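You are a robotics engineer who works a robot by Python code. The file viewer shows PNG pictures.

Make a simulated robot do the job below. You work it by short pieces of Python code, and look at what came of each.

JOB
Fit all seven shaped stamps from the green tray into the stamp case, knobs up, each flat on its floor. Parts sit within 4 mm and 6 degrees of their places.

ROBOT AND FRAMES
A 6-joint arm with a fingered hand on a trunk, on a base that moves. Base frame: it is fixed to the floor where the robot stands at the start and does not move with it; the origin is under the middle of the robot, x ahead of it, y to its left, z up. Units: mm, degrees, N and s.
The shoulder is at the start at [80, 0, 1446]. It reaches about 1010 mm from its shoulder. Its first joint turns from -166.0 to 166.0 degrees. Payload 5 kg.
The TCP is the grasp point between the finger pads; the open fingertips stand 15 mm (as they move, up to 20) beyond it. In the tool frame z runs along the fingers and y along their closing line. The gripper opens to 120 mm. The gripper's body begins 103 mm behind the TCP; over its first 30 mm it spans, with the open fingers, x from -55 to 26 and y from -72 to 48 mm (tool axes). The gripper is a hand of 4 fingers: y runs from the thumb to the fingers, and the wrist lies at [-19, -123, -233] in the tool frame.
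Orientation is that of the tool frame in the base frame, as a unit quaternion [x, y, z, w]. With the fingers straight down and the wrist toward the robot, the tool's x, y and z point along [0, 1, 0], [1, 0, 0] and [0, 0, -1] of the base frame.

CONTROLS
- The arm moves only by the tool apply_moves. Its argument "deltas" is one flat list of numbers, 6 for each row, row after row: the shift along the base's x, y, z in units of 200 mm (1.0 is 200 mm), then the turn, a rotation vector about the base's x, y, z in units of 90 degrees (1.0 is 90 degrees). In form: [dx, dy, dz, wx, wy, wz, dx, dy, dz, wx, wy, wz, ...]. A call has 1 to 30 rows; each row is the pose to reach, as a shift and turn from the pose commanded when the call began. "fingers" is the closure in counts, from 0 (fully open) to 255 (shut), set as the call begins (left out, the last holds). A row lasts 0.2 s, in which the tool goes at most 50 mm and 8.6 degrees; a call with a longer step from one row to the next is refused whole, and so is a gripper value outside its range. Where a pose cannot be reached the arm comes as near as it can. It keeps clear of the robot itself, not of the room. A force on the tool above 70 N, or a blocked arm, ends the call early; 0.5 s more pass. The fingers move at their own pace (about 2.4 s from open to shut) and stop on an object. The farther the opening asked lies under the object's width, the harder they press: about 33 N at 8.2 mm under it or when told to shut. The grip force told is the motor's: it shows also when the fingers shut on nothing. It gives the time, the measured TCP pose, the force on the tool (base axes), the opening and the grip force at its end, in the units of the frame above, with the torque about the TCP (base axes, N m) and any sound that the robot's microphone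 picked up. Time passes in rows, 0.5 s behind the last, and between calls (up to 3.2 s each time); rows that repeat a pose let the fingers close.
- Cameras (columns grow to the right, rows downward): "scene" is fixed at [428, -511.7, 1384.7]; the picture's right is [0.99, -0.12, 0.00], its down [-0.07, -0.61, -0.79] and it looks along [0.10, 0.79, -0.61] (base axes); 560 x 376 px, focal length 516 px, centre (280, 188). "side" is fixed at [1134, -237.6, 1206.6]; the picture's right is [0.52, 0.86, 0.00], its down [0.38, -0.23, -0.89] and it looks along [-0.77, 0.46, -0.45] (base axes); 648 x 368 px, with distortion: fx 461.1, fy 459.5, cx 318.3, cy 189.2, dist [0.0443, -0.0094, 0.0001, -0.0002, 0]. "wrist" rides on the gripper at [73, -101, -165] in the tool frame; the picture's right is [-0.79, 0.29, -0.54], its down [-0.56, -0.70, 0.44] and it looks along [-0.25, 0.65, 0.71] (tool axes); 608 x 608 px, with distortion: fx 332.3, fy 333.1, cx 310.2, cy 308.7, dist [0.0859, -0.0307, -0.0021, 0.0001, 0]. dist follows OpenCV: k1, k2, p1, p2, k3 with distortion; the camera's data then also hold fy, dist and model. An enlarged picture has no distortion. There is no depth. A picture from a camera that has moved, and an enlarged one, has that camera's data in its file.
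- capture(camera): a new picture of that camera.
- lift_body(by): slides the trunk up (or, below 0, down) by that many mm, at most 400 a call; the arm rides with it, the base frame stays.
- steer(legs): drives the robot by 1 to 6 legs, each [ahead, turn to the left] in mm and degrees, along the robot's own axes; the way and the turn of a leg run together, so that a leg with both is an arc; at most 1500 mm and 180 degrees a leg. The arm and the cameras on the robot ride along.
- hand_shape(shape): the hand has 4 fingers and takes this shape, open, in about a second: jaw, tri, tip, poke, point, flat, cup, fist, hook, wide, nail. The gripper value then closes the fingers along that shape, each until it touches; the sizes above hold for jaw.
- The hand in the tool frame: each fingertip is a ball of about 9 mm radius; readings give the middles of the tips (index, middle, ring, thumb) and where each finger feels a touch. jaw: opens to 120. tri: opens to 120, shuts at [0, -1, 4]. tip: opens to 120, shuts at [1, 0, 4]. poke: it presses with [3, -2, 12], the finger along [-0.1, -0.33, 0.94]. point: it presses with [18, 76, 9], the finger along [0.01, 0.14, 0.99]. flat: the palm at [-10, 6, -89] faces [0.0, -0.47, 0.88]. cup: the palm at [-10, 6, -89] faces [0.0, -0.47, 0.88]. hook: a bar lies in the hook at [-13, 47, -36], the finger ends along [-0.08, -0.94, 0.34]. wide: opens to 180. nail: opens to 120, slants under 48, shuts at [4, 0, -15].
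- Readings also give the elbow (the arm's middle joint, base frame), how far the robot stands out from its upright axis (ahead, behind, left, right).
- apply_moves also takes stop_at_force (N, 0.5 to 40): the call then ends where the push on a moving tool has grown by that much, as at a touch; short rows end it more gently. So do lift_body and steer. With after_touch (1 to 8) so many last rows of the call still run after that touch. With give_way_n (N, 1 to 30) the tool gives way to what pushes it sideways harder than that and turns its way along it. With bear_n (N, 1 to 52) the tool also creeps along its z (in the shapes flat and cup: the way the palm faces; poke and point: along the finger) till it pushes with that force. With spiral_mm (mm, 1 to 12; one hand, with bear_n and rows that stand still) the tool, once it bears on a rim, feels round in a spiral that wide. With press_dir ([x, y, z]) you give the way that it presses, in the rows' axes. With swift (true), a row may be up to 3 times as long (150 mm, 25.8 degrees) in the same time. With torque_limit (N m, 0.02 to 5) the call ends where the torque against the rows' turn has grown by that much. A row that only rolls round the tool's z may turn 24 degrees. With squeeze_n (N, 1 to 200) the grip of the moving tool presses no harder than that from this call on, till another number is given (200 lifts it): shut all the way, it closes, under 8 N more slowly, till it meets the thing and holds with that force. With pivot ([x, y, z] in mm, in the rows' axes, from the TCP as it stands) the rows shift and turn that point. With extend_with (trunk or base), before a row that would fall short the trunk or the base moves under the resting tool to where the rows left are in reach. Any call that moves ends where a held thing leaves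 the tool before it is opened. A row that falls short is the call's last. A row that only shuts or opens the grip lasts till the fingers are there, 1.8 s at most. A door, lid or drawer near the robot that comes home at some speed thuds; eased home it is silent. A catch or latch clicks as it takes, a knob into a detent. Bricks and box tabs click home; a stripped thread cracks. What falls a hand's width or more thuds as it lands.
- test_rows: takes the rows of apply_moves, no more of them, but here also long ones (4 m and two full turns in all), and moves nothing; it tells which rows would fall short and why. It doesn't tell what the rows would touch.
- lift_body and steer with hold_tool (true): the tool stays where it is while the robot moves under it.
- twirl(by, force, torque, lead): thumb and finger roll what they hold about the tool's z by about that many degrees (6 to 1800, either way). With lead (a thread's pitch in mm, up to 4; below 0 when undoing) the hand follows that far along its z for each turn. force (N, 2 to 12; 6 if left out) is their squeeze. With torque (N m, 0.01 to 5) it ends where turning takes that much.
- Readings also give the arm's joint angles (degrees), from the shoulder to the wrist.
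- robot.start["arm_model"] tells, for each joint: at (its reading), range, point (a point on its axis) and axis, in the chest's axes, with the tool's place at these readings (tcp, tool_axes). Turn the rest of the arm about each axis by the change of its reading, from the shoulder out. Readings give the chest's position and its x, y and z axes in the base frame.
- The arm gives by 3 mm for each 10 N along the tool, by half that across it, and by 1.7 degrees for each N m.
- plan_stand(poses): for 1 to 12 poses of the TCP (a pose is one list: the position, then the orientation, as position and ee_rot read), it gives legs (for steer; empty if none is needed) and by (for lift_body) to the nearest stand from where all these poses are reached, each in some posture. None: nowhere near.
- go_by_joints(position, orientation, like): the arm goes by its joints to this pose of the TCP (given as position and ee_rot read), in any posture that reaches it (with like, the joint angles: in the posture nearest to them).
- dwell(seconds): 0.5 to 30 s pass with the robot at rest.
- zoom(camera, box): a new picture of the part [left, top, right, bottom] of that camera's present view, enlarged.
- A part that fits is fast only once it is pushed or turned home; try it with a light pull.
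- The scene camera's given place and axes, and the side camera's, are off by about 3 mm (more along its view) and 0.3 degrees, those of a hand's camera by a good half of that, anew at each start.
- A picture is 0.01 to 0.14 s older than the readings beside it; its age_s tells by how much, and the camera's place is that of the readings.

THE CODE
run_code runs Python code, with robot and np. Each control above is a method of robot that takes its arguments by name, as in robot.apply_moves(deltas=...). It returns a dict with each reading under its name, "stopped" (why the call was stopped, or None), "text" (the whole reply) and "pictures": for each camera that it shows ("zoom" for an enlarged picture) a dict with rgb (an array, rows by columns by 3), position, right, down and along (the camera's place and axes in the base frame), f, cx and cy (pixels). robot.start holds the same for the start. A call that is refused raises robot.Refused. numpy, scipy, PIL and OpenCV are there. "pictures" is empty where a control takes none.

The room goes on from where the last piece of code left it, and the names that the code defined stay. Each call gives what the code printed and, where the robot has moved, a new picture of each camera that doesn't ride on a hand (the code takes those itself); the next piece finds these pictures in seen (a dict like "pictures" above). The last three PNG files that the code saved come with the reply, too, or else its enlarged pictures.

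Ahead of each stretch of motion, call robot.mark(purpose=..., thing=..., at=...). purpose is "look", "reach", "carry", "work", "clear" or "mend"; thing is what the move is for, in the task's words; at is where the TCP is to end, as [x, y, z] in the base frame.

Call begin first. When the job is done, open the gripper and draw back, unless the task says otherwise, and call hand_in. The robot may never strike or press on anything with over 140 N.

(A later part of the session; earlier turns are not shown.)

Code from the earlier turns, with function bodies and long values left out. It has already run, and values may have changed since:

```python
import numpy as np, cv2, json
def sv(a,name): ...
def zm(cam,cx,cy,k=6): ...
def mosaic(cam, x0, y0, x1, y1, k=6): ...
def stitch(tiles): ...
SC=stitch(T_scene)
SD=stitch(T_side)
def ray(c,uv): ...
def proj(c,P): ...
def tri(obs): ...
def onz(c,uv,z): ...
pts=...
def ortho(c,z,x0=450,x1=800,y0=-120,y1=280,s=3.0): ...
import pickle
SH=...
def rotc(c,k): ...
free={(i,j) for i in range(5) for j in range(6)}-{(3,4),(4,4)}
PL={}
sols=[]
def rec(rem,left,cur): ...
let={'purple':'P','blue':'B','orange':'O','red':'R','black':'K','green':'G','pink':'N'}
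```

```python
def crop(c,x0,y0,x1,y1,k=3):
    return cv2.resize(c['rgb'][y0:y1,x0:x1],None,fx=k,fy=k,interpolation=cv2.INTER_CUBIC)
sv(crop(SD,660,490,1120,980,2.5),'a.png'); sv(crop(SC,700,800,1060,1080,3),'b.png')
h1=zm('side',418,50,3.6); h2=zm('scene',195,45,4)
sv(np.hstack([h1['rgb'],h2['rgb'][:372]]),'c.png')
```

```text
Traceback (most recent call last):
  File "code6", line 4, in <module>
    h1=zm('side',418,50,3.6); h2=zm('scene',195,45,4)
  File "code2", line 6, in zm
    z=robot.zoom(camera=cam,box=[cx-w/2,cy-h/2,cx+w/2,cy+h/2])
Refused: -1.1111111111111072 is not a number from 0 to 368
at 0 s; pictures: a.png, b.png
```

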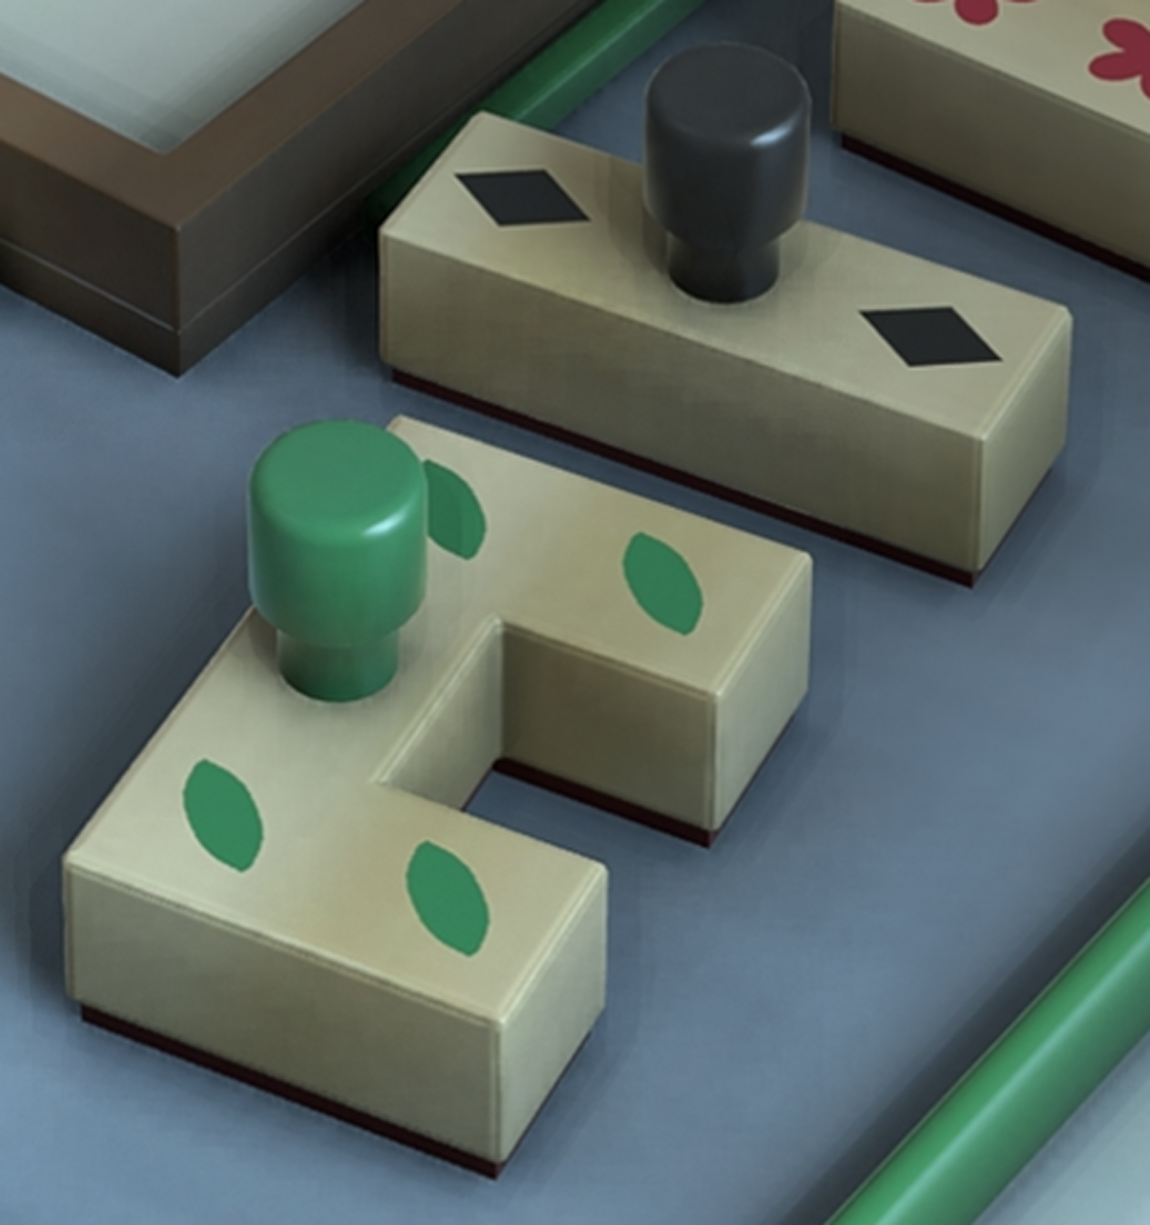

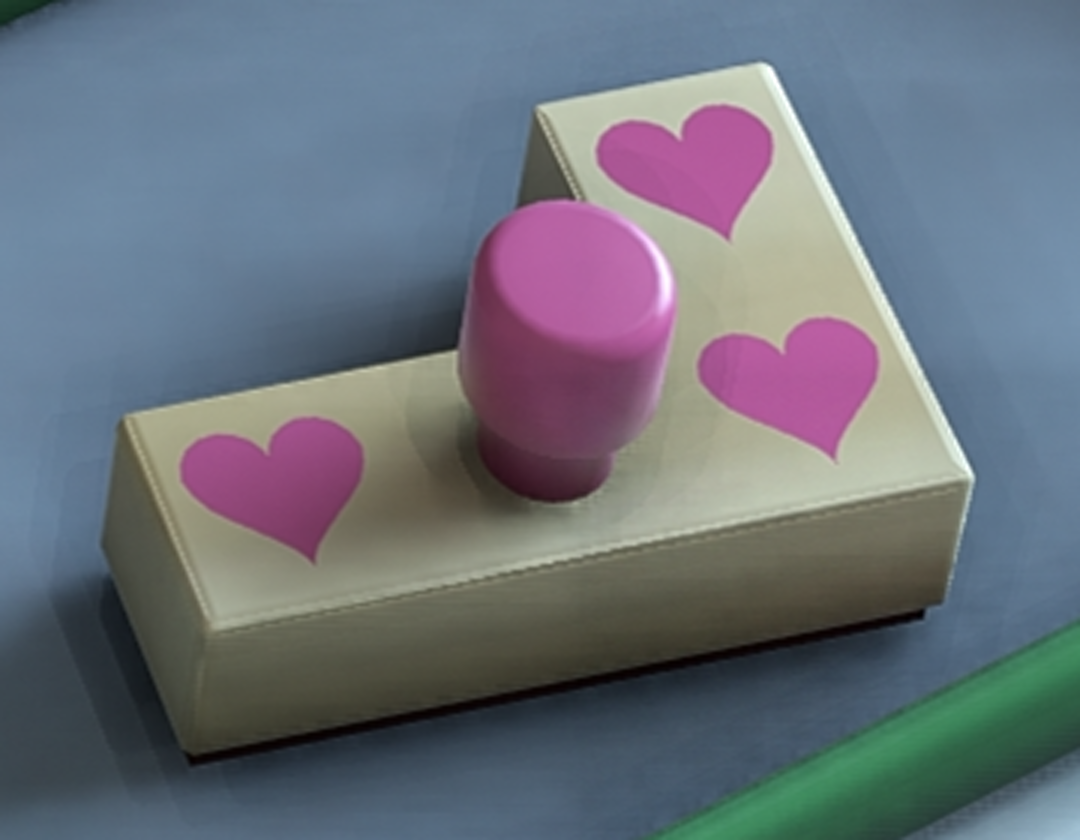

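```python
src = r'''
import numpy as np, cv2
from scipy.spatial.transform import Rotation as Rot
from scipy.optimize import least_squares
from scipy.ndimage import map_coordinates, gaussian_filter1d
def Rz(a): 
    a=np.radians(a); return np.array([[np.cos(a),-np.sin(a),0],[np.sin(a),np.cos(a),0],[0,0,1.]])
def outline(cells):
    E={}
    for x,y in cells:
        c=[(x-.5,y-.5),(x+.5,y-.5),(x+.5,y+.5),(x-.5,y+.5)]
        for i in range(4):
            a,b=c[i],c[(i+1)%4]
            if (b,a) in E: del E[(b,a)]
            else: E[(a,b)]=1
    nx={a:b for a,b in E}; s=min(nx); P=[s]
    while nx[P[-1]]!=s: P.append(nx[P[-1]])
    P=np.array(P,float); keep=[]
    for i in range(len(P)):
        d1=P[i]-P[i-1]; d2=P[(i+1)%len(P)]-P[i]
        if abs(d1[0]*d2[1]-d1[1]*d2[0])>1e-6: keep.append(i)
    return P[keep]
def inset(P,d):
    d1=P-np.roll(P,1,0); d2=np.roll(P,-1,0)-P
    d1=d1/np.linalg.norm(d1,axis=1)[:,None]; d2=d2/np.linalg.norm(d2,axis=1)[:,None]
    n=np.stack([d1[:,1]+d2[:,1],-d1[:,0]-d2[:,0]],1)
    return P-d*n
def prism_edges(P,z0,z1,b,top=True,vert=True,bot=True,w=1.):
    # list of (A,B,n1,n2,b,w)
    E=[];N=len(P);Z=np.array([0,0,1.])
    for i in range(N):
        a,c,p=P[i],P[(i+1)%N],P[i-1]
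        d=(c-a)/np.linalg.norm(c-a); n=np.array([d[1],-d[0],0]); dp=(a-p)/np.linalg.norm(a-p); npv=np.array([dp[1],-dp[0],0])
        if top: E.append((np.r_[a,z1],np.r_[c,z1],n,Z,b,w))
        if bot: E.append((np.r_[a,z0],np.r_[c,z0],n,-Z,0.,w))
        if vert and dp[0]*d[1]-dp[1]*d[0]>0: E.append((np.r_[a,z0],np.r_[a,z1],n,npv,b,w))
    return E
def edge_samples(E,cl,counts=None,step=2.0):
    # cl: camera position in the object frame. returns points, tangents, weights (0 if back-facing)
    Ps=[];Ts=[];Ws=[];cn=[]
    for k,(A,B,n1,n2,b,w) in enumerate(E):
        L=np.linalg.norm(B-A); t=(B-A)/L
        n=counts[k] if counts is not None else max(2,int((L-3)/step)); cn.append(n)
        s=np.linspace(1.5/L,1-1.5/L,n); P=A+np.outer(s,B-A)
        v=cl-(A+B)/2; v/=np.linalg.norm(v); v1,v2=v@n1,v@n2
        if v1>0 and v2>0: m=(n1+n2)/np.sqrt(2); ww=w*(0.35 if b>0 else 1.)
        elif v1<=0 and v2<=0: m=(n1+n2)/np.sqrt(2); ww=0
        else:
            m=np.cross(t,v); m/=np.linalg.norm(m); m*=np.sign(m@(n1+n2)); ww=w
        if min(abs(v1),abs(v2))<0.07: ww*=0.3
        Ps.append(P-b*(n1+n2)+b*m); Ts.append(np.tile(t,(n,1))); Ws.append(np.full(n,ww))
    return np.vstack(Ps),np.vstack(Ts),np.concatenate(Ws),cn
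def knob_samples(D,cl):
    H=D['H']; R=D['R']; v=cl-np.array([0,0,H+15]); v/=np.linalg.norm(v)
    h=np.array([v[0],v[1],0]); h/=np.linalg.norm(h); s=np.array([-h[1],h[0],0]); Z=np.array([0,0,1.])
    Ps=[];Ts=[]
    for sg in(-1,1):
        for z in np.linspace(D['K']-10,D['K']-3,7): Ps.append(sg*R*s+Z*(H+z)); Ts.append(Z)
    kb=D['kb']
    for a in np.radians(np.linspace(-75,75,15)):
        r=-h*np.cos(a)+s*np.sin(a); t=np.cross(Z,r); m=np.cross(t,v); m/=np.linalg.norm(m); m*=np.sign(m@(r+Z))
        Ps.append(r*(R-kb)+Z*(H+D['K']-kb)+kb*m); Ts.append(t)
    for a in np.radians(np.linspace(-70,70,9)):
        r=h*np.cos(a)+s*np.sin(a); Ps.append(r*D['rn']+Z*H); Ts.append(np.cross(Z,r))
    return np.array(Ps),np.array(Ts),np.full(len(Ps),0.8)
def pose_RT(p):
    p=np.asarray(p,float)
    R=Rz(p[3])
    if len(p)>4: R=Rot.from_rotvec(np.radians([p[4],p[5],0])).as_matrix()@R
    return R,p[:3]
def cproj(c,P):
    P=np.asarray(P,float)-c['position']; z=P@c['along']
    return np.stack([c['cx']+c['f']*(P@c['right'])/z,c['cy']+c['f']*(P@c['down'])/z],-1)
def corr(c,d,piv=np.array([620.,70,765])):
    R=Rot.from_rotvec(np.radians(d[3:6])).as_matrix(); o=dict(c)
    o['position']=np.asarray(c['position'],float)+d[:3]
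    for k in('right','down','along'): o[k]=R@np.asarray(c[k],float)
    return o
def hit_box(P,V,lo,hi):
    with np.errstate(divide='ignore',invalid='ignore'):
        t1=(lo-P)/V; t2=(hi-P)/V
    tn=np.nanmax(np.minimum(t1,t2),1); tf=np.nanmin(np.maximum(t1,t2),1)
    return (tf>np.maximum(tn,0))
def hit_cyl(P,V,r,z0,z1):
    a=(V[:,:2]**2).sum(1); b=(P[:,:2]*V[:,:2]).sum(1); c=(P[:,:2]**2).sum(1)-r*r
    d=b*b-a*c; ok=d>0; sq=np.sqrt(np.maximum(d,0)); t1=(-b-sq)/a; t2=(-b+sq)/a
    s1=(z0-P[:,2])/V[:,2]; s2=(z1-P[:,2])/V[:,2]
    return ok&(np.minimum(t2,np.maximum(s1,s2))>np.maximum(np.maximum(t1,np.minimum(s1,s2)),0))
def find_edges(c,P,T,w,sig=1.0,minmag=2.0):
    uv=cproj(c,P); t=cproj(c,P+0.5*T)-uv; t/=np.linalg.norm(t,axis=1)[:,None]; n=np.stack([-t[:,1],t[:,0]],1)
    s=np.arange(-w-3,w+3.01,0.5); a=np.arange(-2,2.1,1)
    G=uv[:,None,None,:]+s[None,:,None,None]*n[:,None,None,:]+a[None,None,:,None]*t[:,None,None,:]
    if '_f' not in c: c['_f']=np.sqrt(c['rgb'].astype(np.float32)/255+0.02)*255
    prof=np.stack([map_coordinates(c['_f'][...,k],[G[...,1]-.5,G[...,0]-.5],order=1,mode='nearest').mean(2) for k in range(3)],-1)
    g=gaussian_filter1d(prof,sig*2,axis=1,order=1)*2; m=np.linalg.norm(g,axis=-1)
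    pk=np.zeros_like(m); pk[:,1:-1]=m[:,1:-1]*((m[:,1:-1]>=m[:,:-2])&(m[:,1:-1]>m[:,2:]))
    sc=pk*np.exp(-0.5*(s/(0.7*w))**2)*(np.abs(s)<=w)
    i=np.clip(sc.argmax(1),1,len(s)-2); r=np.arange(len(P))
    m0,m1,m2=m[r,i-1],m[r,i],m[r,i+1]; off=s[i]+0.5*np.clip(0.5*(m0-m2)/np.minimum(m0-2*m1+m2,-1e-6),-1,1)
    H,W=c['rgb'].shape[:2]
    ok=(sc[r,i]>0)&(m1>minmag)&(uv[:,0]>w+3)&(uv[:,0]<W-w-3)&(uv[:,1]>w+3)&(uv[:,1]<H-w-3)
    return uv+off[:,None]*n,n,ok,m1
'''
open('fit.py','w').write(src); exec(src)
OUT={n:outline(cs) for n,cs in SH.items()}
D=dict(p=22.,g=1.2,H=18.5,t=2.,r=1.,b=0.6,R=7.2,K=22.,kb=1.8,rn=5.,iu=110.2,iv=131.8,wall=8.,CH=18.,CF=4.,inkg=1.2,inkH=17.7)
def obj_edges(n,D):
    if n=='case':
        I=np.array([[-1,-1],[1,-1],[1,1],[-1,1]])*np.array([D['iu'],D['iv']])/2
        E=prism_edges(inset(I,-D['wall']),0,D['CH'],0.01,bot=True)
        E+=prism_edges(I[::-1],D['CF'],D['CH'],0.01,vert=False,bot=False)
        for e in prism_edges(I[::-1],D['CF'],D['CH'],0.0,top=False,vert=False): E.append(e)
        return E
    P=inset(OUT[n]*D['p'],D['g']/2)
    return prism_edges(P,D['t'],D['H'],D['b'])+prism_edges(inset(P,D['r']),0,D['t'],0,top=False,vert=False,w=0.7)
def obj_samples(n,pose,D,c,counts=None):
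    R,t=pose_RT(pose); cl=R.T@(c['position']-t)
    P,T,W,cn=edge_samples(obj_edges(n,D),cl,counts)
    kn=np.zeros(len(P),bool)
    if n!='case':
        a,b,w=knob_samples(D,cl); P=np.vstack([P,a]);T=np.vstack([T,b]);W=np.r_[W,w];kn=np.r_[kn,np.ones(len(a),bool)]
    return P@R.T+t,T@R.T,W,cn,kn
def occluded(P,c,poses,D,own,kn,m=0.8):
    occ=np.zeros(len(P),bool)
    for n,pose in poses.items():
        R,t=pose_RT(pose); Pl=(P-t)@R; V=R.T@(c['position']-t)-Pl; V/=np.linalg.norm(V,axis=1)[:,None]
        mm=-0.5 if n==own else m
        if n=='case':
            a,b,w=D['iu']/2,D['iv']/2,D['wall']
            B=[((-a-w,-b-w,0),(-a,b+w,D['CH'])),((a,-b-w,0),(a+w,b+w,D['CH'])),((-a-w,-b-w,0),(a+w,-b,D['CH'])),((-a-w,b,0),(a+w,b+w,D['CH']))]
            for lo,hi in B: occ|=hit_box(Pl,V,np.array(lo)-mm,np.array(hi)+mm)
            occ|=hit_box(Pl,V,np.array([11.6,22.6,0])-m,np.array([54.4,43.4,D['inkH']])+m)
        else:
            h=D['p']/2-D['g']/2; cs=np.array(SH[n])*D['p']
            for i,a in enumerate(cs):
                for b in cs[i+1:]:
                    if abs(np.linalg.norm(a-b)-D['p'])<1e-3:
                        occ|=hit_box(Pl,V,np.r_[np.minimum(a,b)-h,D['t']]-mm,np.r_[np.maximum(a,b)+h,D['H']]+mm)
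            o=hit_cyl(Pl,V,D['R']+m,D['H']+7,D['H']+D['K']+m)|hit_cyl(Pl,V,D['rn']+m,D['H'],D['H']+8)
            occ|=(o&~kn) if n==own else o
    return occ
def measure(cams,poses,D,names,w,mask=None):
    obs=[]
    for ci,c in enumerate(cams):
        for n in names:
            P,T,W,cn,kn=obj_samples(n,poses[n],D,c)
            ww=w*c['f']/np.linalg.norm(P.mean(0)-c['position'])  # w in mm
            q,nn,ok,mag=find_edges(c,P,T,max(ww,2.0))
            ok&=(W>0)&~occluded(P,c,poses,D,n,kn)
            if mask is not None: ok&=~mask(c,P)
            obs.append(dict(ci=ci,n=n,cn=cn,idx=np.where(ok)[0],q=q[ok],nn=nn[ok],w=W[ok]*np.clip(mag[ok]/8,0.3,1),s=np.linalg.norm(P.mean(0)-c['position'])/c['f']))
    return obs
def resid(obs,cams,poses,D):
    r=[]
    for o in obs:
        c=cams[o['ci']];P=obj_samples(o['n'],poses[o['n']],D,c,o['cn'])[0][o['idx']]
        r.append(((cproj(c,P)-o['q'])*o['nn']).sum(1)*o['w']*o['s'])
    return r
def draw(c,poses,D,names=None,k=1,box=None):
    im=c['rgb']; x0=y0=0
    if box is not None: x0,y0,x1,y1=box; im=im[y0:y1,x0:x1]
    im=cv2.resize(im,None,fx=k,fy=k,interpolation=cv2.INTER_CUBIC).copy()
    for n in names or poses:
        P,T,W,cn,kn=obj_samples(n,poses[n],D,c); ok=(W>0)&~occluded(P,c,poses,D,n,kn)
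        for u,v in (cproj(c,P[ok])-[x0,y0])*k: cv2.circle(im,(int((u-.5)*16),int((v-.5)*16)),18,(255,255,0),-1,cv2.LINE_AA,4)
    return im
P0={'purple':[501.3,180.4,747,0],'blue':[605.9,222.5,747,3],'orange':[669.3,216.6,747,30],'red':[657.9,128.9,747,23],'black':[690.8,62.2,747,30.5],'green':[718.3,2.9,747,32],'pink':[623.5,-71.2,747,5.5],'case':[572.1,66.2,747,21]}
names=list(P0); dk=['p','g','H','t','r','R','K','rn','iu','iv','wall','CH','CF','b']
def unpack(x):
    cams=[corr(SC,x[0:6]),corr(SD,x[6:12])]; DD=dict(D); DD.update(dict(zip(dk,x[13:13+len(dk)])))
    o=13+len(dk); ps={n:[x[o+3*i],x[o+3*i+1],x[12],x[o+3*i+2]] for i,n in enumerate(names)}
    return cams,ps,DD
x=np.r_[np.zeros(12),747,[D[k] for k in dk],np.concatenate([[P0[n][0],P0[n][1],P0[n][3]] for n in names])]
for c in(SC,SD): c['_f']=np.sqrt(c['rgb'].astype(np.float32)/255+0.02)*255
import time;t0=time.time()
for w in(1.8,1.0,0.7):
    cams,ps,DD=unpack(x); obs=measure(cams,ps,DD,names,w)
    def fun(x):
        cams,ps,DD=unpack(x)
        return np.r_[np.concatenate(resid(obs,cams,ps,DD)),x[:12]/np.array([3,3,3,.3,.3,.3]*2)*0.15]
    x=least_squares(fun,x,loss='soft_l1',f_scale=0.15,max_nfev=8,x_scale='jac').x
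    print(w,np.sqrt(np.mean(fun(x)**2)),time.time()-t0)
cams0,PS,D=unpack(x); xcal=x.copy()
print(x[:12].round(2),{k:round(float(v),2) for k,v in D.items()}); print({n:np.round(p,2).tolist() for n,p in PS.items()})
sv(draw(cams0[0],PS,D),'a.png');sv(draw(cams0[1],PS,D),'b.png')
```

```text
1.8 0.3914496229459377 17.003910064697266
1.0 0.17653731765417316 45.09240770339966
0.7 0.12754853767113314 69.54818892478943
[ 0.03  0.31  0.77  0.   -0.05  0.05 -0.03 -0.31 -0.77  0.11 -0.03 -0.02] {'p': 21.91, 'g': 0.63, 'H': 19.8, 't': 3.52, 'r': 1.48, 'b': 1.03, 'R': 7.83, 'K': 21.98, 'kb': 1.8, 'rn': 5.36, 'iu': 110.88, 'iv': 132.46, 'wall': 7.8, 'CH': 18.79, 'CF': 5.89, 'inkg': 1.2, 'inkH': 17.7}
{'purple': [501.43, 180.98, 746.18, 0.01], 'blue': [606.32, 223.65, 746.18, 5.64], 'orange': [669.85, 217.49, 746.18, 30.67], 'red': [658.51, 129.64, 746.18, 23.36], 'black': [691.72, 62.86, 746.18, 31.05], 'green': [719.3, 3.4, 746.18, 32.23], 'pink': [624.58, -71.2, 746.18, 5.88], 'case': [572.47, 67.11, 746.18, 21.13]}
at 0 s; pictures: a.png, b.png
```

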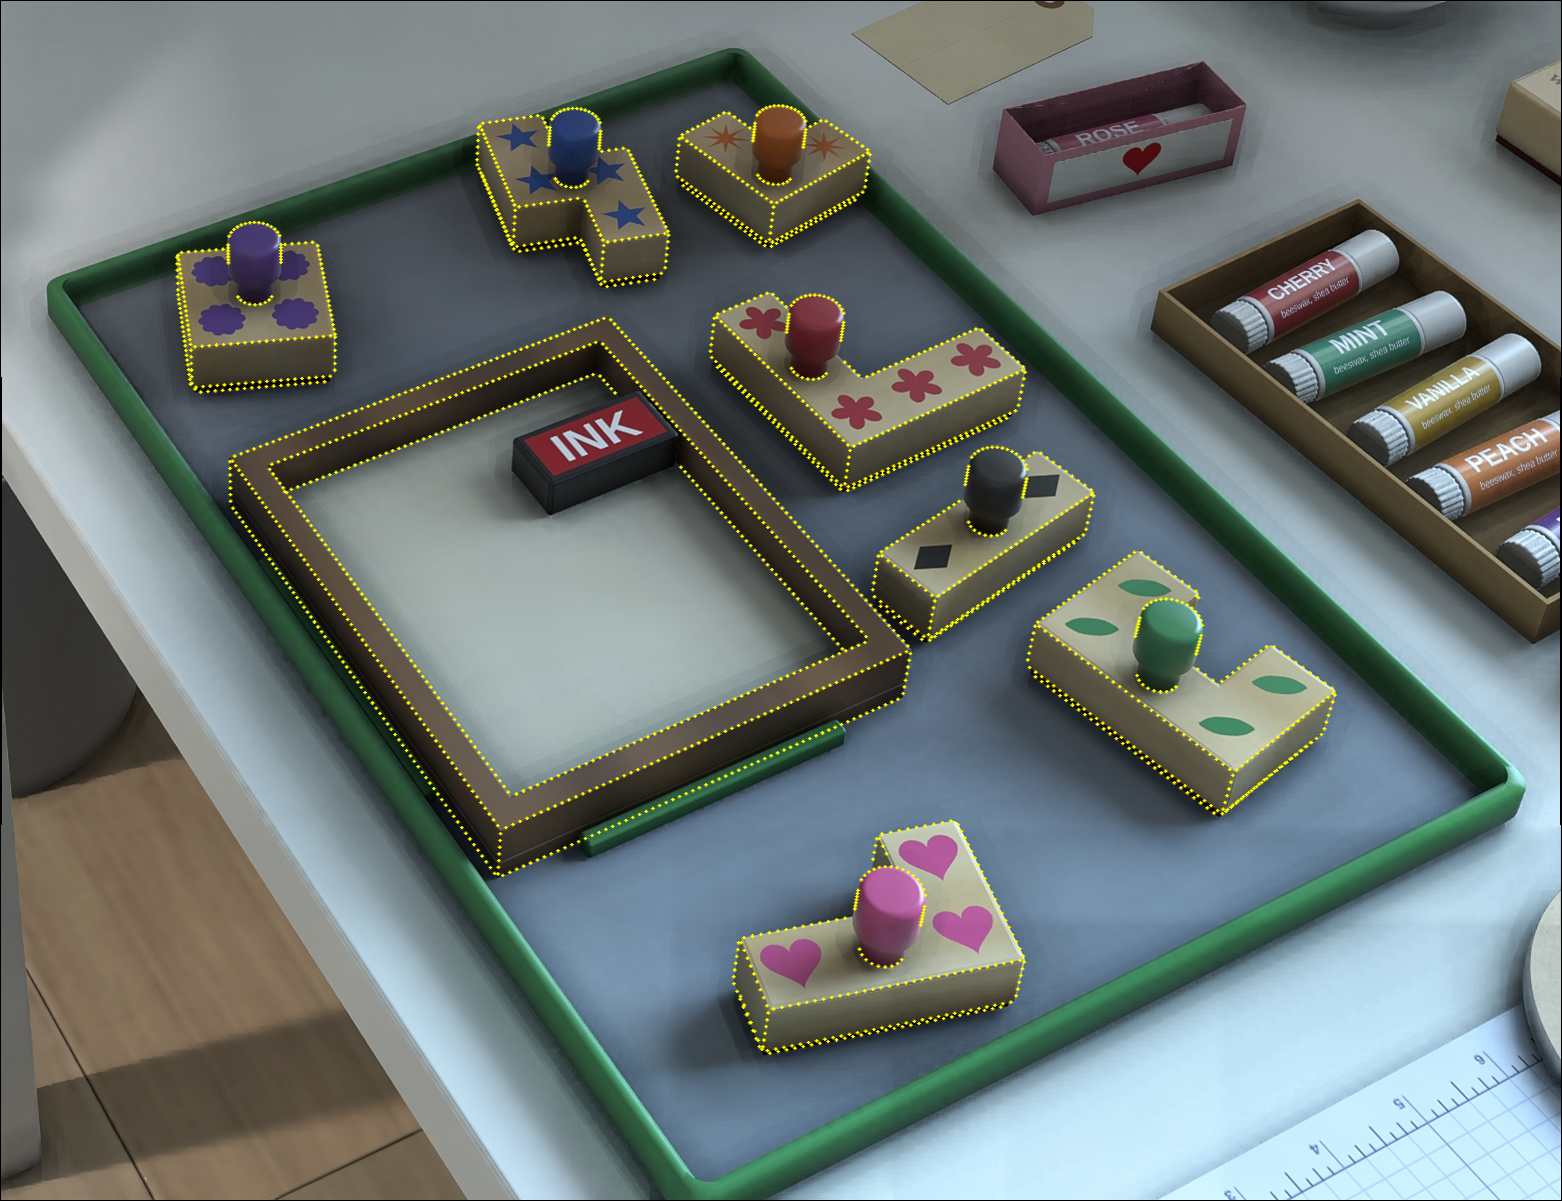

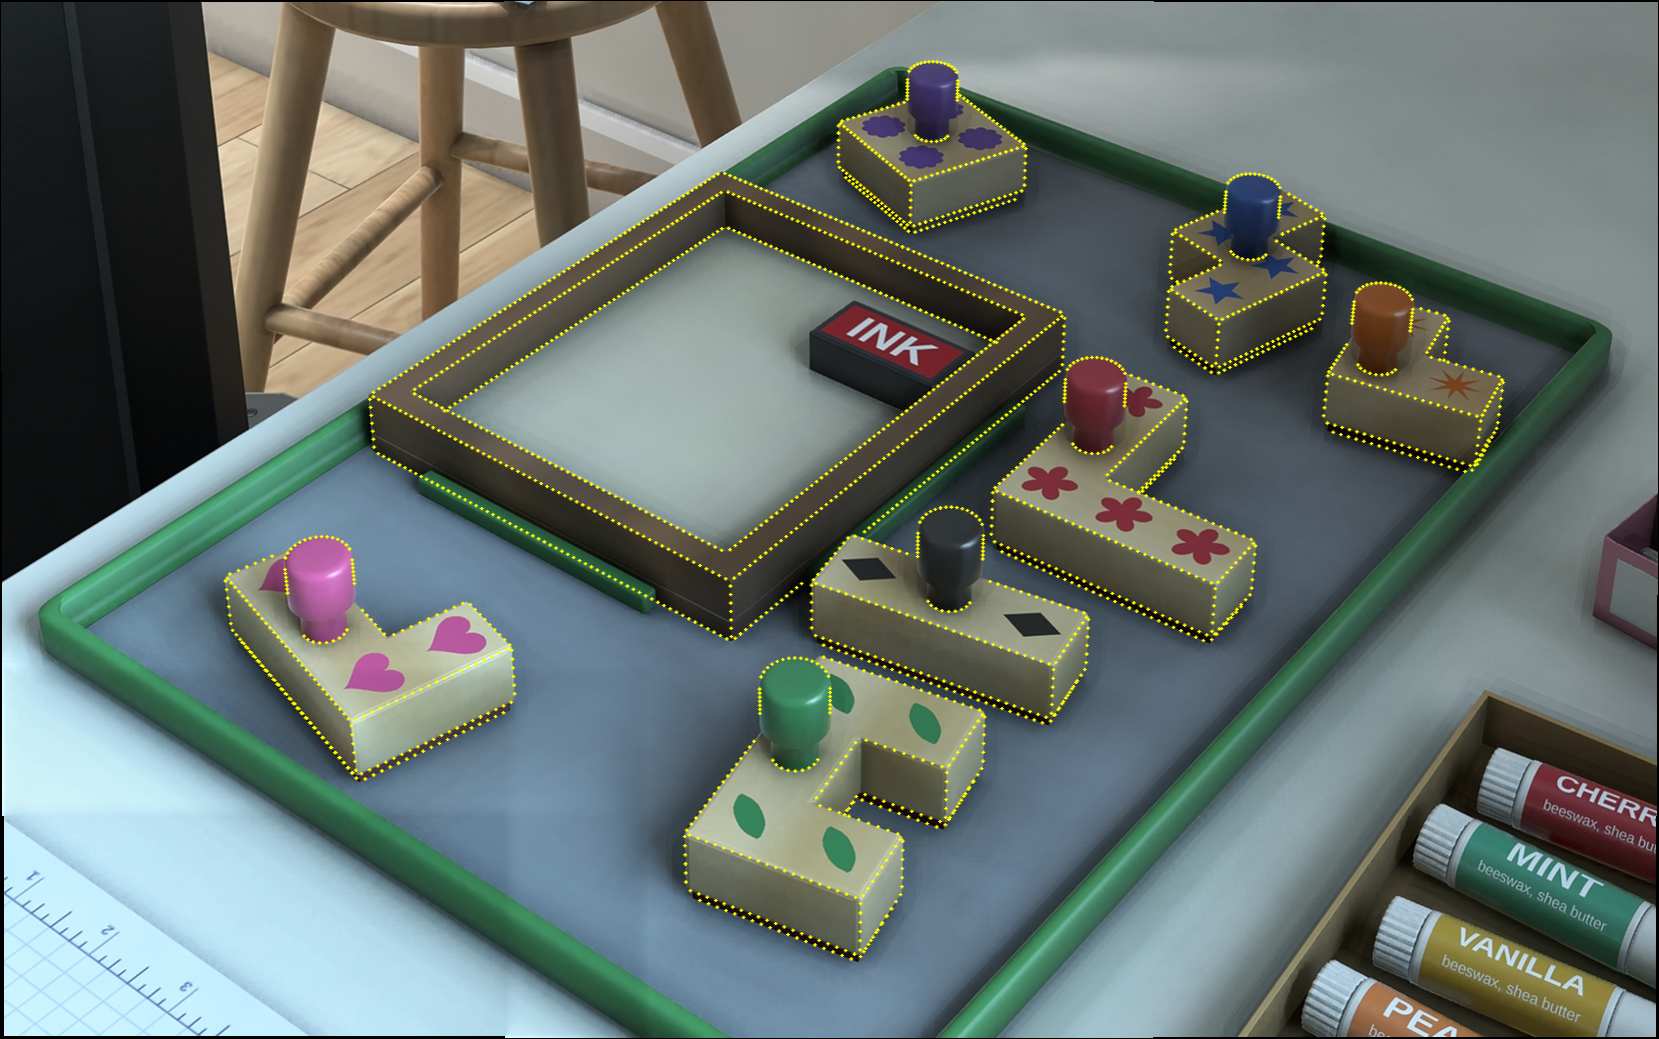

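```python
h1=zm('side',418,52,3.6); h2=zm('scene',195,48,4)
sv(np.hstack([h1['rgb'][:368],h2['rgb'][:368]]),'c.png')
sol=sols[0]
def target(n,case=None):
    case=PS['case'] if case is None else case
    k,kn=sol[n][1],sol[n][2]
    p=np.array(case[:3])+Rz(case[3])@np.array([(kn[0]-2)*22,(kn[1]-2.5)*22,D['CF']])
    return np.r_[p,case[3]+90*k]
for n in SH:
    t=target(n); print(n,t.round(1),'turn',((t[3]-PS[n][3]+180)%360-180).round(1))
print(robot.start['arm_model'])
```

```text
purple [525.8  96.2 752.1  21.1] turn 21.1
blue [580.4  46.6 752.1 111.1] turn 105.5
orange [548.   69.4 752.1 201.1] turn 170.5
red [573.2 126.3 752.1 291.1] turn -92.2
black [612.8  23.7 752.1  21.1] turn -9.9
green [617.5  72.7 752.1 201.1] turn 168.9
pink [543.3  20.5 752.1 291.1] turn -74.8
{'at': [-69.98, 18.5, 0.0, 101.92, -35.46, -103.11, 56.31], 'range': [[-164.0, 164.0], [-66.0, 124.0], [0.0, 0.0], [2.0, 147.0], [-164.0, 164.0], [-115.0, 115.0], [-172.0, 172.0]], 'point': [[79.9, -0.2, 105.1], [79.9, -0.2, 0.1], [93.2, 36.2, -115.7], [136.7, 155.7, -373.7], [175.6, 262.2, -352.0], [243.8, 449.5, -234.9], [285.9, 449.5, -290.9]], 'axis': [[0.0, 0.0001, -1.0], [0.9396, -0.3423, 0.0], [0.0, 0.0, 0.0], [0.9396, -0.3423, 0.0], [0.2952, 0.8102, 0.5065], [0.6647, -0.5549, 0.5002], [0.6015, 0.0003, -0.7989]], 'slides': [False, False, False, False, False, False, False], 'tcp': [366.6, 469.0, -468.0], 'tool_axes': [[0.0, 1.0, 0.0004], [1.0, 0.0, -0.0005], [-0.0005, 0.0004, -1.0]]}
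at 0 s; pictures: c.png
```

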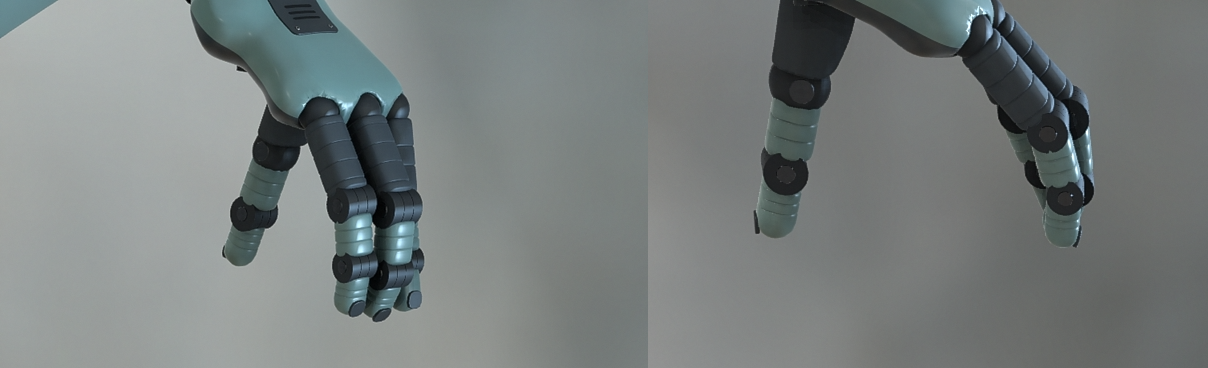

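```python
AM=robot.start['arm_model']; JI=[0,1,3,4,5,6]
def FK(q,chest=np.array([-0.4,1.4,1445.4]),full=False):
    R=np.eye(3);t=np.zeros(3);pts=[]
    for k,j in enumerate(JI):
        a=np.array(AM['axis'][j]);a=a/np.linalg.norm(a);p=np.array(AM['point'][j]);pts.append(R@p+t+chest)
        Rj=Rot.from_rotvec(a*np.radians(q[k]-AM['at'][j])).as_matrix()
        t=R@(p-Rj@p)+t;R=R@Rj
    P=R@np.array(AM['tcp'])+t+chest; RR=R@np.array(AM['tool_axes']).T
    return (P,RR,pts) if full else (P,RR)
R0=np.array([[0,1,0],[1,0,0],[0,0,-1.]]).T
def Rtool(psi): return Rz(psi)@R0
LIM=np.array([AM['range'][j] for j in JI])
def IK(P,R,q0,chest=np.array([-0.4,1.4,1445.4])):
    def f(q):
        p,r=FK(q,chest); return np.r_[p-P,200*Rot.from_matrix(r@R.T).as_rotvec()]
    s=least_squares(f,q0,method='lm'); return s.x,np.linalg.norm(s.fun)
q0=np.array([AM['at'][j] for j in JI])
for dz in(0,):
  for P in([575,70,790],[720,3,790],[670,217,790]):
    P=np.array(P,float);ch=np.array([-0.4,1.4,1445.4+dz]);print(P,dz)
    q=q0.copy()
    for s in np.linspace(0,1,8): q,_=IK(np.array([367,469,978])*(1-s)+s*P,Rtool(0),q,ch)
    qq=q.copy()
    for sg in(1,-1):
        q=qq.copy()
        for psi in np.arange(0,181,10)*sg:
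            q,e=IK(P,Rtool(psi),q,ch)
            if psi%30==0: print(psi,q.round(0),round(e,1),'OK' if np.all((q>LIM[:,0])&(q<LIM[:,1])) else 'LIM', FK(q,ch,True)[2][2].round(0))
```

```text
[575.  70. 790.] 0
0 [ -8.  -1.  95.  -5. -57.   9.] 0.0 OK [ 113.    6. 1038.]
30 [  1.   3.  91.  21. -62. -36.] 0.0 OK [ 137.   -0. 1041.]
60 [  6.  11.  81.  34. -77. -70.] 0.0 OK [ 191.  -11. 1052.]
90 [  6.  21.  66.  37. -91. -96.] 0.0 OK [ 259.  -18. 1078.]
120 [   3.   32.   49.   31. -101. -123.] 0.0 OK [ 325.  -11. 1119.]
150 [  -2.   43.   28.   19. -102. -149.] 0.0 OK [ 384.   13. 1172.]
180 [  -8.   50.   12.    5.  -99. -173.] 1.9 LIM [ 415.   49. 1216.]
0 [ -8.  -1.  95.  -5. -57.   9.] 0.0 OK [ 113.    6. 1038.]
-30 [-17.   2.  91. -28. -69.  51.] 0.0 OK [ 131.   17. 1040.]
-60 [-22.  10.  82. -37. -86.  82.] 0.0 OK [ 180.   41. 1051.]
-90 [ -22.   20.   68.  -35. -101.  109.] 0.0 OK [ 242.   67. 1076.]
-120 [ -19.   31.   50.  -25. -109.  137.] 0.0 OK [ 308.   80. 1116.]
-150 [ -14.   42.   30.  -10. -107.  164.] 0.0 OK [ 371.   74. 1168.]
-180 [ -8.  50.  12.   5. -99. 187.] 1.9 LIM [ 415.   49. 1216.]
[720.   3. 790.] 0
0 [  2.  21.  66.   2. -50.  -3.] 0.0 OK [ 260.   -5. 1078.]
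30 [  8.  26.  58.  26. -56. -47.] 0.0 OK [ 293.  -29. 1098.]
60 [ 11.  40.  32.  39. -65. -85.] 0.0 OK [ 368.  -54. 1161.]
90 [  10.   52.   12.   38.  -69. -115.] 26.6 OK [ 418.  -58. 1224.]
120 [   7.   53.   12.   28.  -78. -136.] 54.4 OK [ 427.  -42. 1234.]
150 [   3.   55.   12.   16.  -84. -157.] 71.3 OK [ 433.  -18. 1241.]
180 [  -2.   55.   12.    1.  -87. -180.] 74.4 LIM [ 434.   11. 1242.]
0 [  2.  21.  66.   2. -50.  -3.] 0.0 OK [ 260.   -5. 1078.]
-30 [ -5.  22.  64. -24. -57.  43.] 0.0 OK [ 268.   18. 1083.]
-60 [-10.  31.  50. -37. -71.  79.] 0.0 OK [ 317.   43. 1115.]
-90 [-11.  51.  12. -38. -73. 116.] 6.8 OK [ 412.   67. 1217.]
-120 [ -9.  52.  12. -27. -81. 136.] 39.1 OK [ 421.   57. 1228.]
-150 [ -6.  54.  12. -14. -86. 158.] 62.9 OK [ 430.   37. 1237.]
-180 [ -2.  55.  12.   1. -87. 180.] 74.4 LIM [ 434.   11. 1242.]
[670. 217. 790.] 0
0 [-23.  19.  69. -17. -54.  28.] 0.0 OK [ 235.   67. 1073.]
30 [-16.  20.  68.  11. -52. -18.] 0.0 OK [ 248.   48. 1076.]
60 [-10.  27.  56.  32. -61. -60.] 0.0 OK [ 298.   41. 1102.]
90 [ -9.  45.  23.  40. -67. -97.] 0.0 OK [ 392.   49. 1186.]
120 [ -10.   52.   12.   35.  -74. -122.] 30.7 OK [ 418.   64. 1225.]
150 [ -14.   54.   12.   24.  -81. -143.] 55.2 OK [ 420.   85. 1235.]
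180 [ -18.   54.   12.   11.  -87. -165.] 67.6 OK [ 415.  112. 1240.]
0 [-23.  19.  69. -17. -54.  28.] 0.0 OK [ 235.   67. 1073.]
-30 [-29.  25.  60. -34. -67.  67.] 0.0 OK [ 260.  100. 1092.]
-60 [-31.  38.  37. -38. -79. 100.] 0.0 OK [ 320.  148. 1149.]
-90 [-30.  52.  12. -31. -80. 130.] 22.7 OK [ 375.  174. 1223.]
-120 [-27.  53.  12. -19. -86. 150.] 49.8 OK [ 390.  161. 1233.]
-150 [-23.  54.  12.  -4. -88. 173.] 65.7 LIM [ 404.  139. 1239.]
-180 [-18.  54.  12.  11. -87. 195.] 67.6 LIM [ 415.  112. 1240.]
at 0 s; pictures: none, as the robot has not moved
```

```python
st0=dict(robot.start); H0=(zm('side',418,56,6),zm('scene',195,40,5))
robot.mark(purpose='reach',thing='red stamp',at=[658.5,129.6,781])
r=robot.hand_shape(shape='tri'); print(r['text'])
h1=zm('side',418,52,3.6); h2=zm('scene',195,48,4)
sv(np.hstack([h1['rgb'][:368],h2['rgb'][:368]]),'c.png')
H1=(zm('side',418,62,6),zm('scene',195,40,5)); st1=r
sv(cv2.resize(np.hstack([H1[0]['rgb'][:368],H1[1]['rgb'][:368]]),None,fx=1.5,fy=1.5,interpolation=cv2.INTER_CUBIC),'d.png')
w=robot.capture(camera='wrist'); sv(w['pictures']['wrist']['rgb'],'w.png')
```

```text
clock: 0.9
position: [367.1, 469.4, 978.3]
ee_rot: [0.707, 0.707, -0.001, 0.0]
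wrist_force: [-0.1, 0.1, 0.0]
moment: [0.02, -0.02, 0.0]
opening: 118.6
finger_force: 0.1
shape: tri
fingertips: [[11.5, 67.4, 3.5], [-10.6, 69.5, 4.2], [-32.8, -7.7, -62.3], [0.4, -69.6, 1.6]]
joint angles: [-70.0, 18.5, 0.0, 101.9, -35.5, -103.1, 56.3]
elbow: [137.6, 154.1, 1073.8]
trunk travel left (down, up): [-725.0, 115.0]
robot x, y, heading: [0.8, 0.9, -0.0]
stands out: [459.0, 296.0, 560.0, 338.0]
chest position: [-0.5, 1.4, 1445.4]
chest axes: [[1.0, 0.0, 0.0], [0.0, 1.0, -0.0001], [0.0, 0.0001, 1.0]]
at 1 s; pictures: scene, side, c.png, d.png, w.png
```

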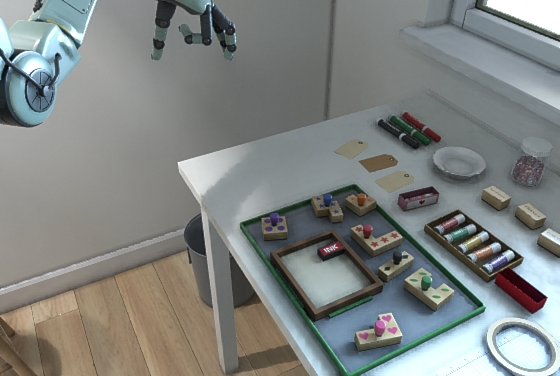

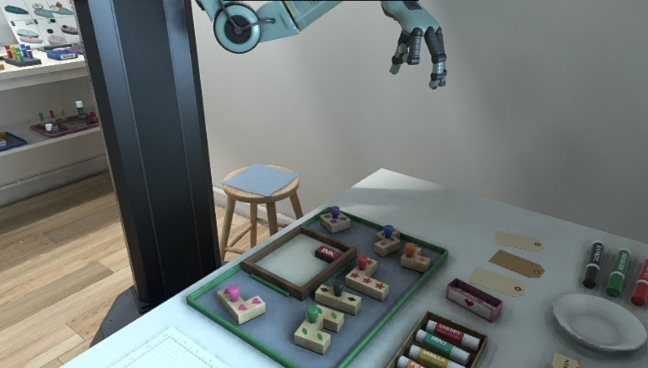

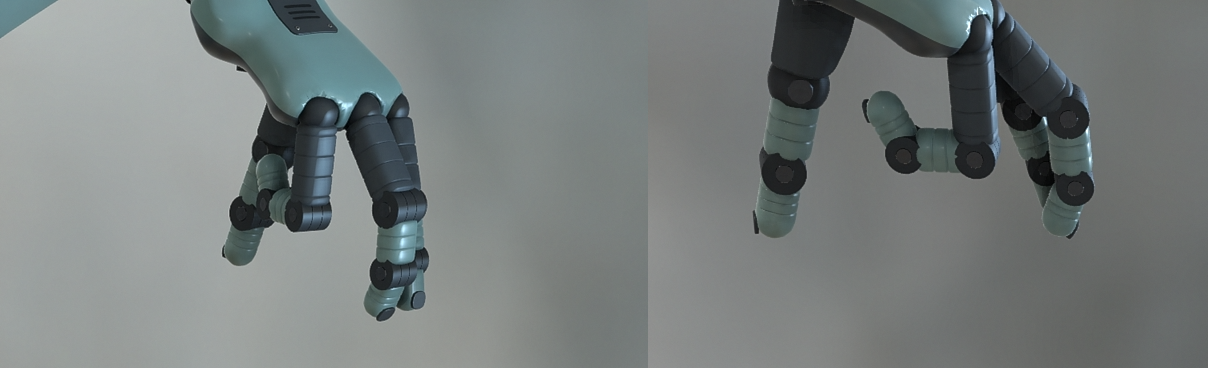

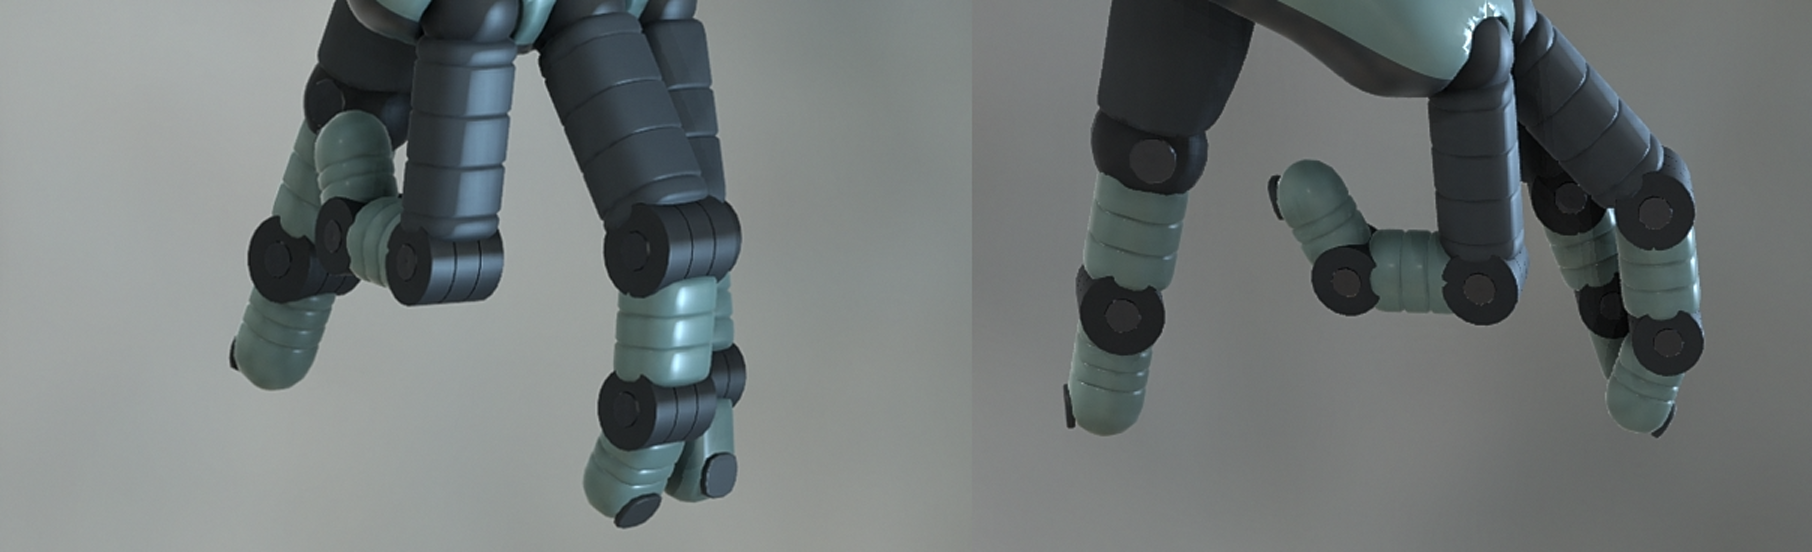

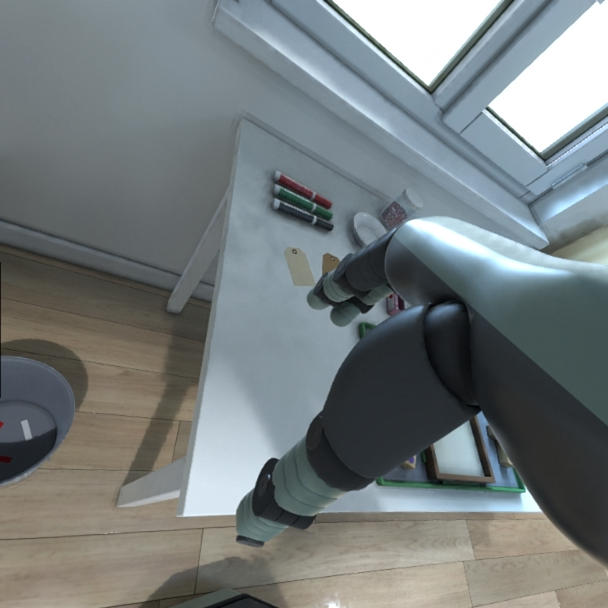

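```python
from scipy.interpolate import CubicSpline, PchipInterpolator
CMD=dict(p=np.array(r['position'],float),R=Rot.from_quat(r['ee_rot']).as_matrix()); LAST=r; LOG=[]
def psi_of(R): return np.degrees(np.arctan2(R[1,1],R[0,1]))
def rows_from(poses):
    d=[]
    for p,R in poses: d+=list((np.asarray(p)-CMD['p'])/200)+list(np.degrees(Rot.from_matrix(R@CMD['R'].T).as_rotvec())/90)
    return [float(v) for v in d]
def brief(r):
    R=Rot.from_quat(r['ee_rot']).as_matrix(); e=np.degrees(Rot.from_matrix(R@CMD['R'].T).as_rotvec())
    print('t',r['clock'],'pos',r['position'],'psi %.2f'%psi_of(R),'err',(np.array(r['position'])-CMD['p']).round(2),e.round(2),'F',r['wrist_force'],'M',r['moment'],'open',r['opening'],'ff',r['finger_force'],'stopped',r['stopped'])
    print('  tips',r['fingertips'],'q',r['joint angles'],'chest',r['chest position'])
    known={'stopped','text','clock','position','ee_rot','wrist_force','moment','opening','finger_force','shape','fingertips','joint angles','elbow','trunk travel left (down, up)','robot x, y, heading','stands out','chest position','chest axes','pictures'}
    for k in r:
        if k not in known: print('  ',k,r[k])
def run(poses,**kw):
    global LAST
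    r=robot.apply_moves(deltas=rows_from(poses),**kw); LAST=r
    CMD['p']=np.array(poses[-1][0],float); CMD['R']=poses[-1][1]
    if r['stopped']:
        print(r['text']); CMD['p']=np.array(r['position'],float); CMD['R']=Rot.from_quat(r['ee_rot']).as_matrix()
    LOG.append({k:v for k,v in r.items() if k!='pictures'}); brief(r); return r
def smooth(s): return s*s*(3-2*s)
def bez(ctrl,s):
    c=[np.asarray(a,float) for a in ctrl]
    while len(c)>1: c=[a*(1-s)+b*s for a,b in zip(c[:-1],c[1:])]
    return c[0]
def path(ctrl,R1,dpsi=None,vmax=42,wmax=8.0,r0=0.,r1=1.,nmin=2):
    # Bezier path from the commanded pose; the turn runs between r0 and r1 of the time
    ctrl=[CMD['p']]+list(ctrl); Ra=CMD['R']
    if dpsi is None: dpsi=(psi_of(R1)-psi_of(Ra)+180)%360-180
    rest=Rot.from_matrix(R1@(Rz(dpsi)@Ra).T).as_rotvec()
    for n in range(nmin,31):
        out=[]
        for i in range(1,n+1):
            s=i/n; se=0.55*s+0.45*smooth(s); u=np.clip((s-r0)/(r1-r0),0,1); u=0.75*u+0.25*smooth(u)
            out.append((bez(ctrl,se),Rot.from_rotvec(rest*u).as_matrix()@Rz(dpsi*u)@Ra))
        al=[(CMD['p'],Ra)]+out
        if max(np.linalg.norm(a[0]-b[0]) for a,b in zip(al,al[1:]))<=vmax and max(np.degrees(Rot.from_matrix(a[1]@b[1].T).magnitude()) for a,b in zip(al,al[1:]))<=wmax: return out
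    raise ValueError('too long')
tp=np.array([658.5,129.6,818.])
P=path([[560,240,930],tp+[0,0,60],tp],Rtool(45))
print(len(P),robot.test_rows(deltas=rows_from(P))['text'])
robot.mark(purpose='reach',thing='red stamp',at=[658.5,129.6,785])
r=run(P,fingers=185)
```

```text
19 every row is in reach
fingertips at the last pose, as now bent (base frame): [[698.0, 185.0, 814.0], [715.0, 170.0, 812.0], [676.0, 100.0, 880.0], [609.0, 80.0, 815.0]]
t 5.2 pos [658.7, 129.5, 816.9] psi 44.82 err [ 0.2 -0.1 -1.1] [ 0.21 -0.09 -0.18] F [0.1, 0.7, 0.0] M [0.01, -0.03, -0.02] open 32.8 ff 0.0 stopped None
  tips [[11.0, 24.8, 5.6], [-10.9, 26.1, 5.6], [-33.6, -7.4, -65.9], [-0.3, -27.4, 4.0]] q [-3.2, 18.3, 0.0, 74.6, 26.3, -65.8, -46.9] chest [-0.3, 1.2, 1445.4]
   joints allow a turn about the tool's z of [140.0, -60.0]
at 5 s; pictures: scene, side
```

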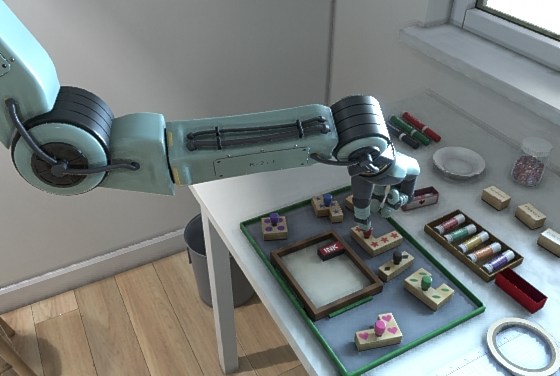

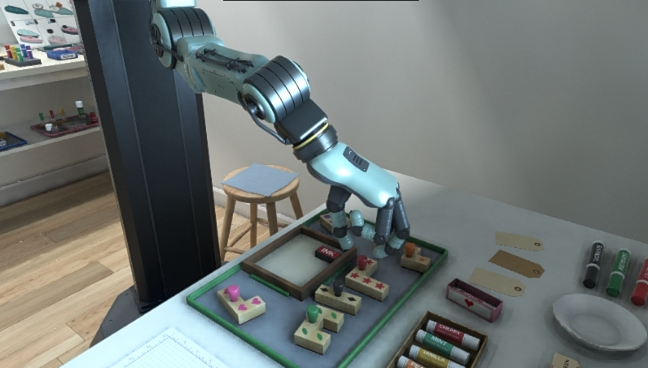

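```python
def toolRT(r): return Rot.from_quat(r['ee_rot']).as_matrix(),np.array(r['position'],float)
def tips_base(r):
    R,t=toolRT(r); return np.array(r['fingertips'])@R.T+t
CAL={'scene':xcal[0:6].copy(),'side':xcal[6:12].copy()}
BASE={c:robot.start['pictures'][c] for c in('scene','side')}
def view(cam,P,rad=70,k=6):
    # stitched enlarged picture round the point P (raw camera data)
    c=BASE[cam]; W,H={'scene':(560,376),'side':(648,368)}[cam]
    u,v=proj(c,P); rp=rad*c['f']/np.linalg.norm(np.array(P)-c['position']); w,h=W/k,H/k
    rx=max(rp,w/2); ry=max(rp*0.9,h/2)
    x0,x1,y0,y1=max(0.01,u-rx),min(W-.01,u+rx),max(0.01,v-ry),min(H-.01,v+ry)
    nx=int(np.ceil((x1-x0-w)/(w*.92)-1e-6))+1; ny=int(np.ceil((y1-y0-h)/(h*.92)-1e-6))+1
    T=[zm(cam,a,b,k) for b in np.linspace(y0+h/2,y1-h/2,ny) for a in np.linspace(x0+w/2,x1-w/2,nx)]
    o=stitch(T); o['name']=cam; return o
def wview(box=(100,170,460,530),n=2):
    x0,y0,x1,y1=box; w=(x1-x0)/(n-(n-1)*0.12)
    T=[robot.zoom(camera='wrist',box=[a,b,a+w,b+w])['pictures']['zoom'] for b in np.linspace(y0,y1-w,n) for a in np.linspace(x0,x1-w,n)]
    o=stitch(T); o['name']='wrist'; o['tiles']=[{k:v for k,v in t.items() if k!='rgb'} for t in T]; return o
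def drawtips(c,r,im=None,k=1):
    im=c['rgb'].copy() if im is None else im
    for P in tips_base(r):
        u,v=proj(c,P)*k; rr=9*k*c['f']/((P-c['position'])@c['along'])
        cv2.circle(im,(int((u-.5)*16),int((v-.5)*16)),int(rr*16),(255,0,0),1,cv2.LINE_AA,4)
    return im
r1=LAST
V1=[view('scene',[658,130,800],60),view('side',[658,130,800],60)]; W1=wview((20,150,460,590))
print(W1['tiles'],W1['rgb'].shape)
for v,nm in zip(V1,'ab'):
    c=corr(v,CAL[v['name']]); sv(cv2.resize(drawtips(c,r1,cv2.resize(c['rgb'],None,fx=2,fy=2,interpolation=cv2.INTER_CUBIC),2),None,fx=1,fy=1),nm+'.png')
sv(drawtips(W1,r1,draw(W1,PS,D)),'c.png')
```

```text
[{'position': array([534.9, 108.6, 982.3]), 'right': array([ 0.7602, -0.3565,  0.543 ]), 'down': array([-0.0994, -0.89  , -0.445 ]), 'along': array([ 0.6419,  0.2844, -0.712 ]), 'f': 879.8, 'cx': 744.1, 'cy': 410.1, 'age_s': 0.049}, {'position': array([534.9, 108.6, 982.3]), 'right': array([ 0.7602, -0.3565,  0.543 ]), 'down': array([-0.0994, -0.89  , -0.445 ]), 'along': array([ 0.6419,  0.2844, -0.712 ]), 'f': 875.4, 'cx': 220.1, 'cy': 409.6, 'age_s': 0.049}, {'position': array([534.9, 108.6, 982.3]), 'right': array([ 0.7602, -0.3565,  0.543 ]), 'down': array([-0.0994, -0.89  , -0.445 ]), 'along': array([ 0.6419,  0.2844, -0.712 ]), 'f': 900.6, 'cx': 753.3, 'cy': -123.8, 'age_s': 0.049}, {'position': array([534.9, 108.6, 982.3]), 'right': array([ 0.7602, -0.3565,  0.543 ]), 'down': array([-0.0994, -0.89  , -0.445 ]), 'along': array([ 0.6419,  0.2844, -0.712 ]), 'f': 874.6, 'cx': 220.1, 'cy': -112.8, 'age_s': 0.049}] (1135, 1133, 3)
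at 5 s; pictures: a.png, b.png, c.png
```

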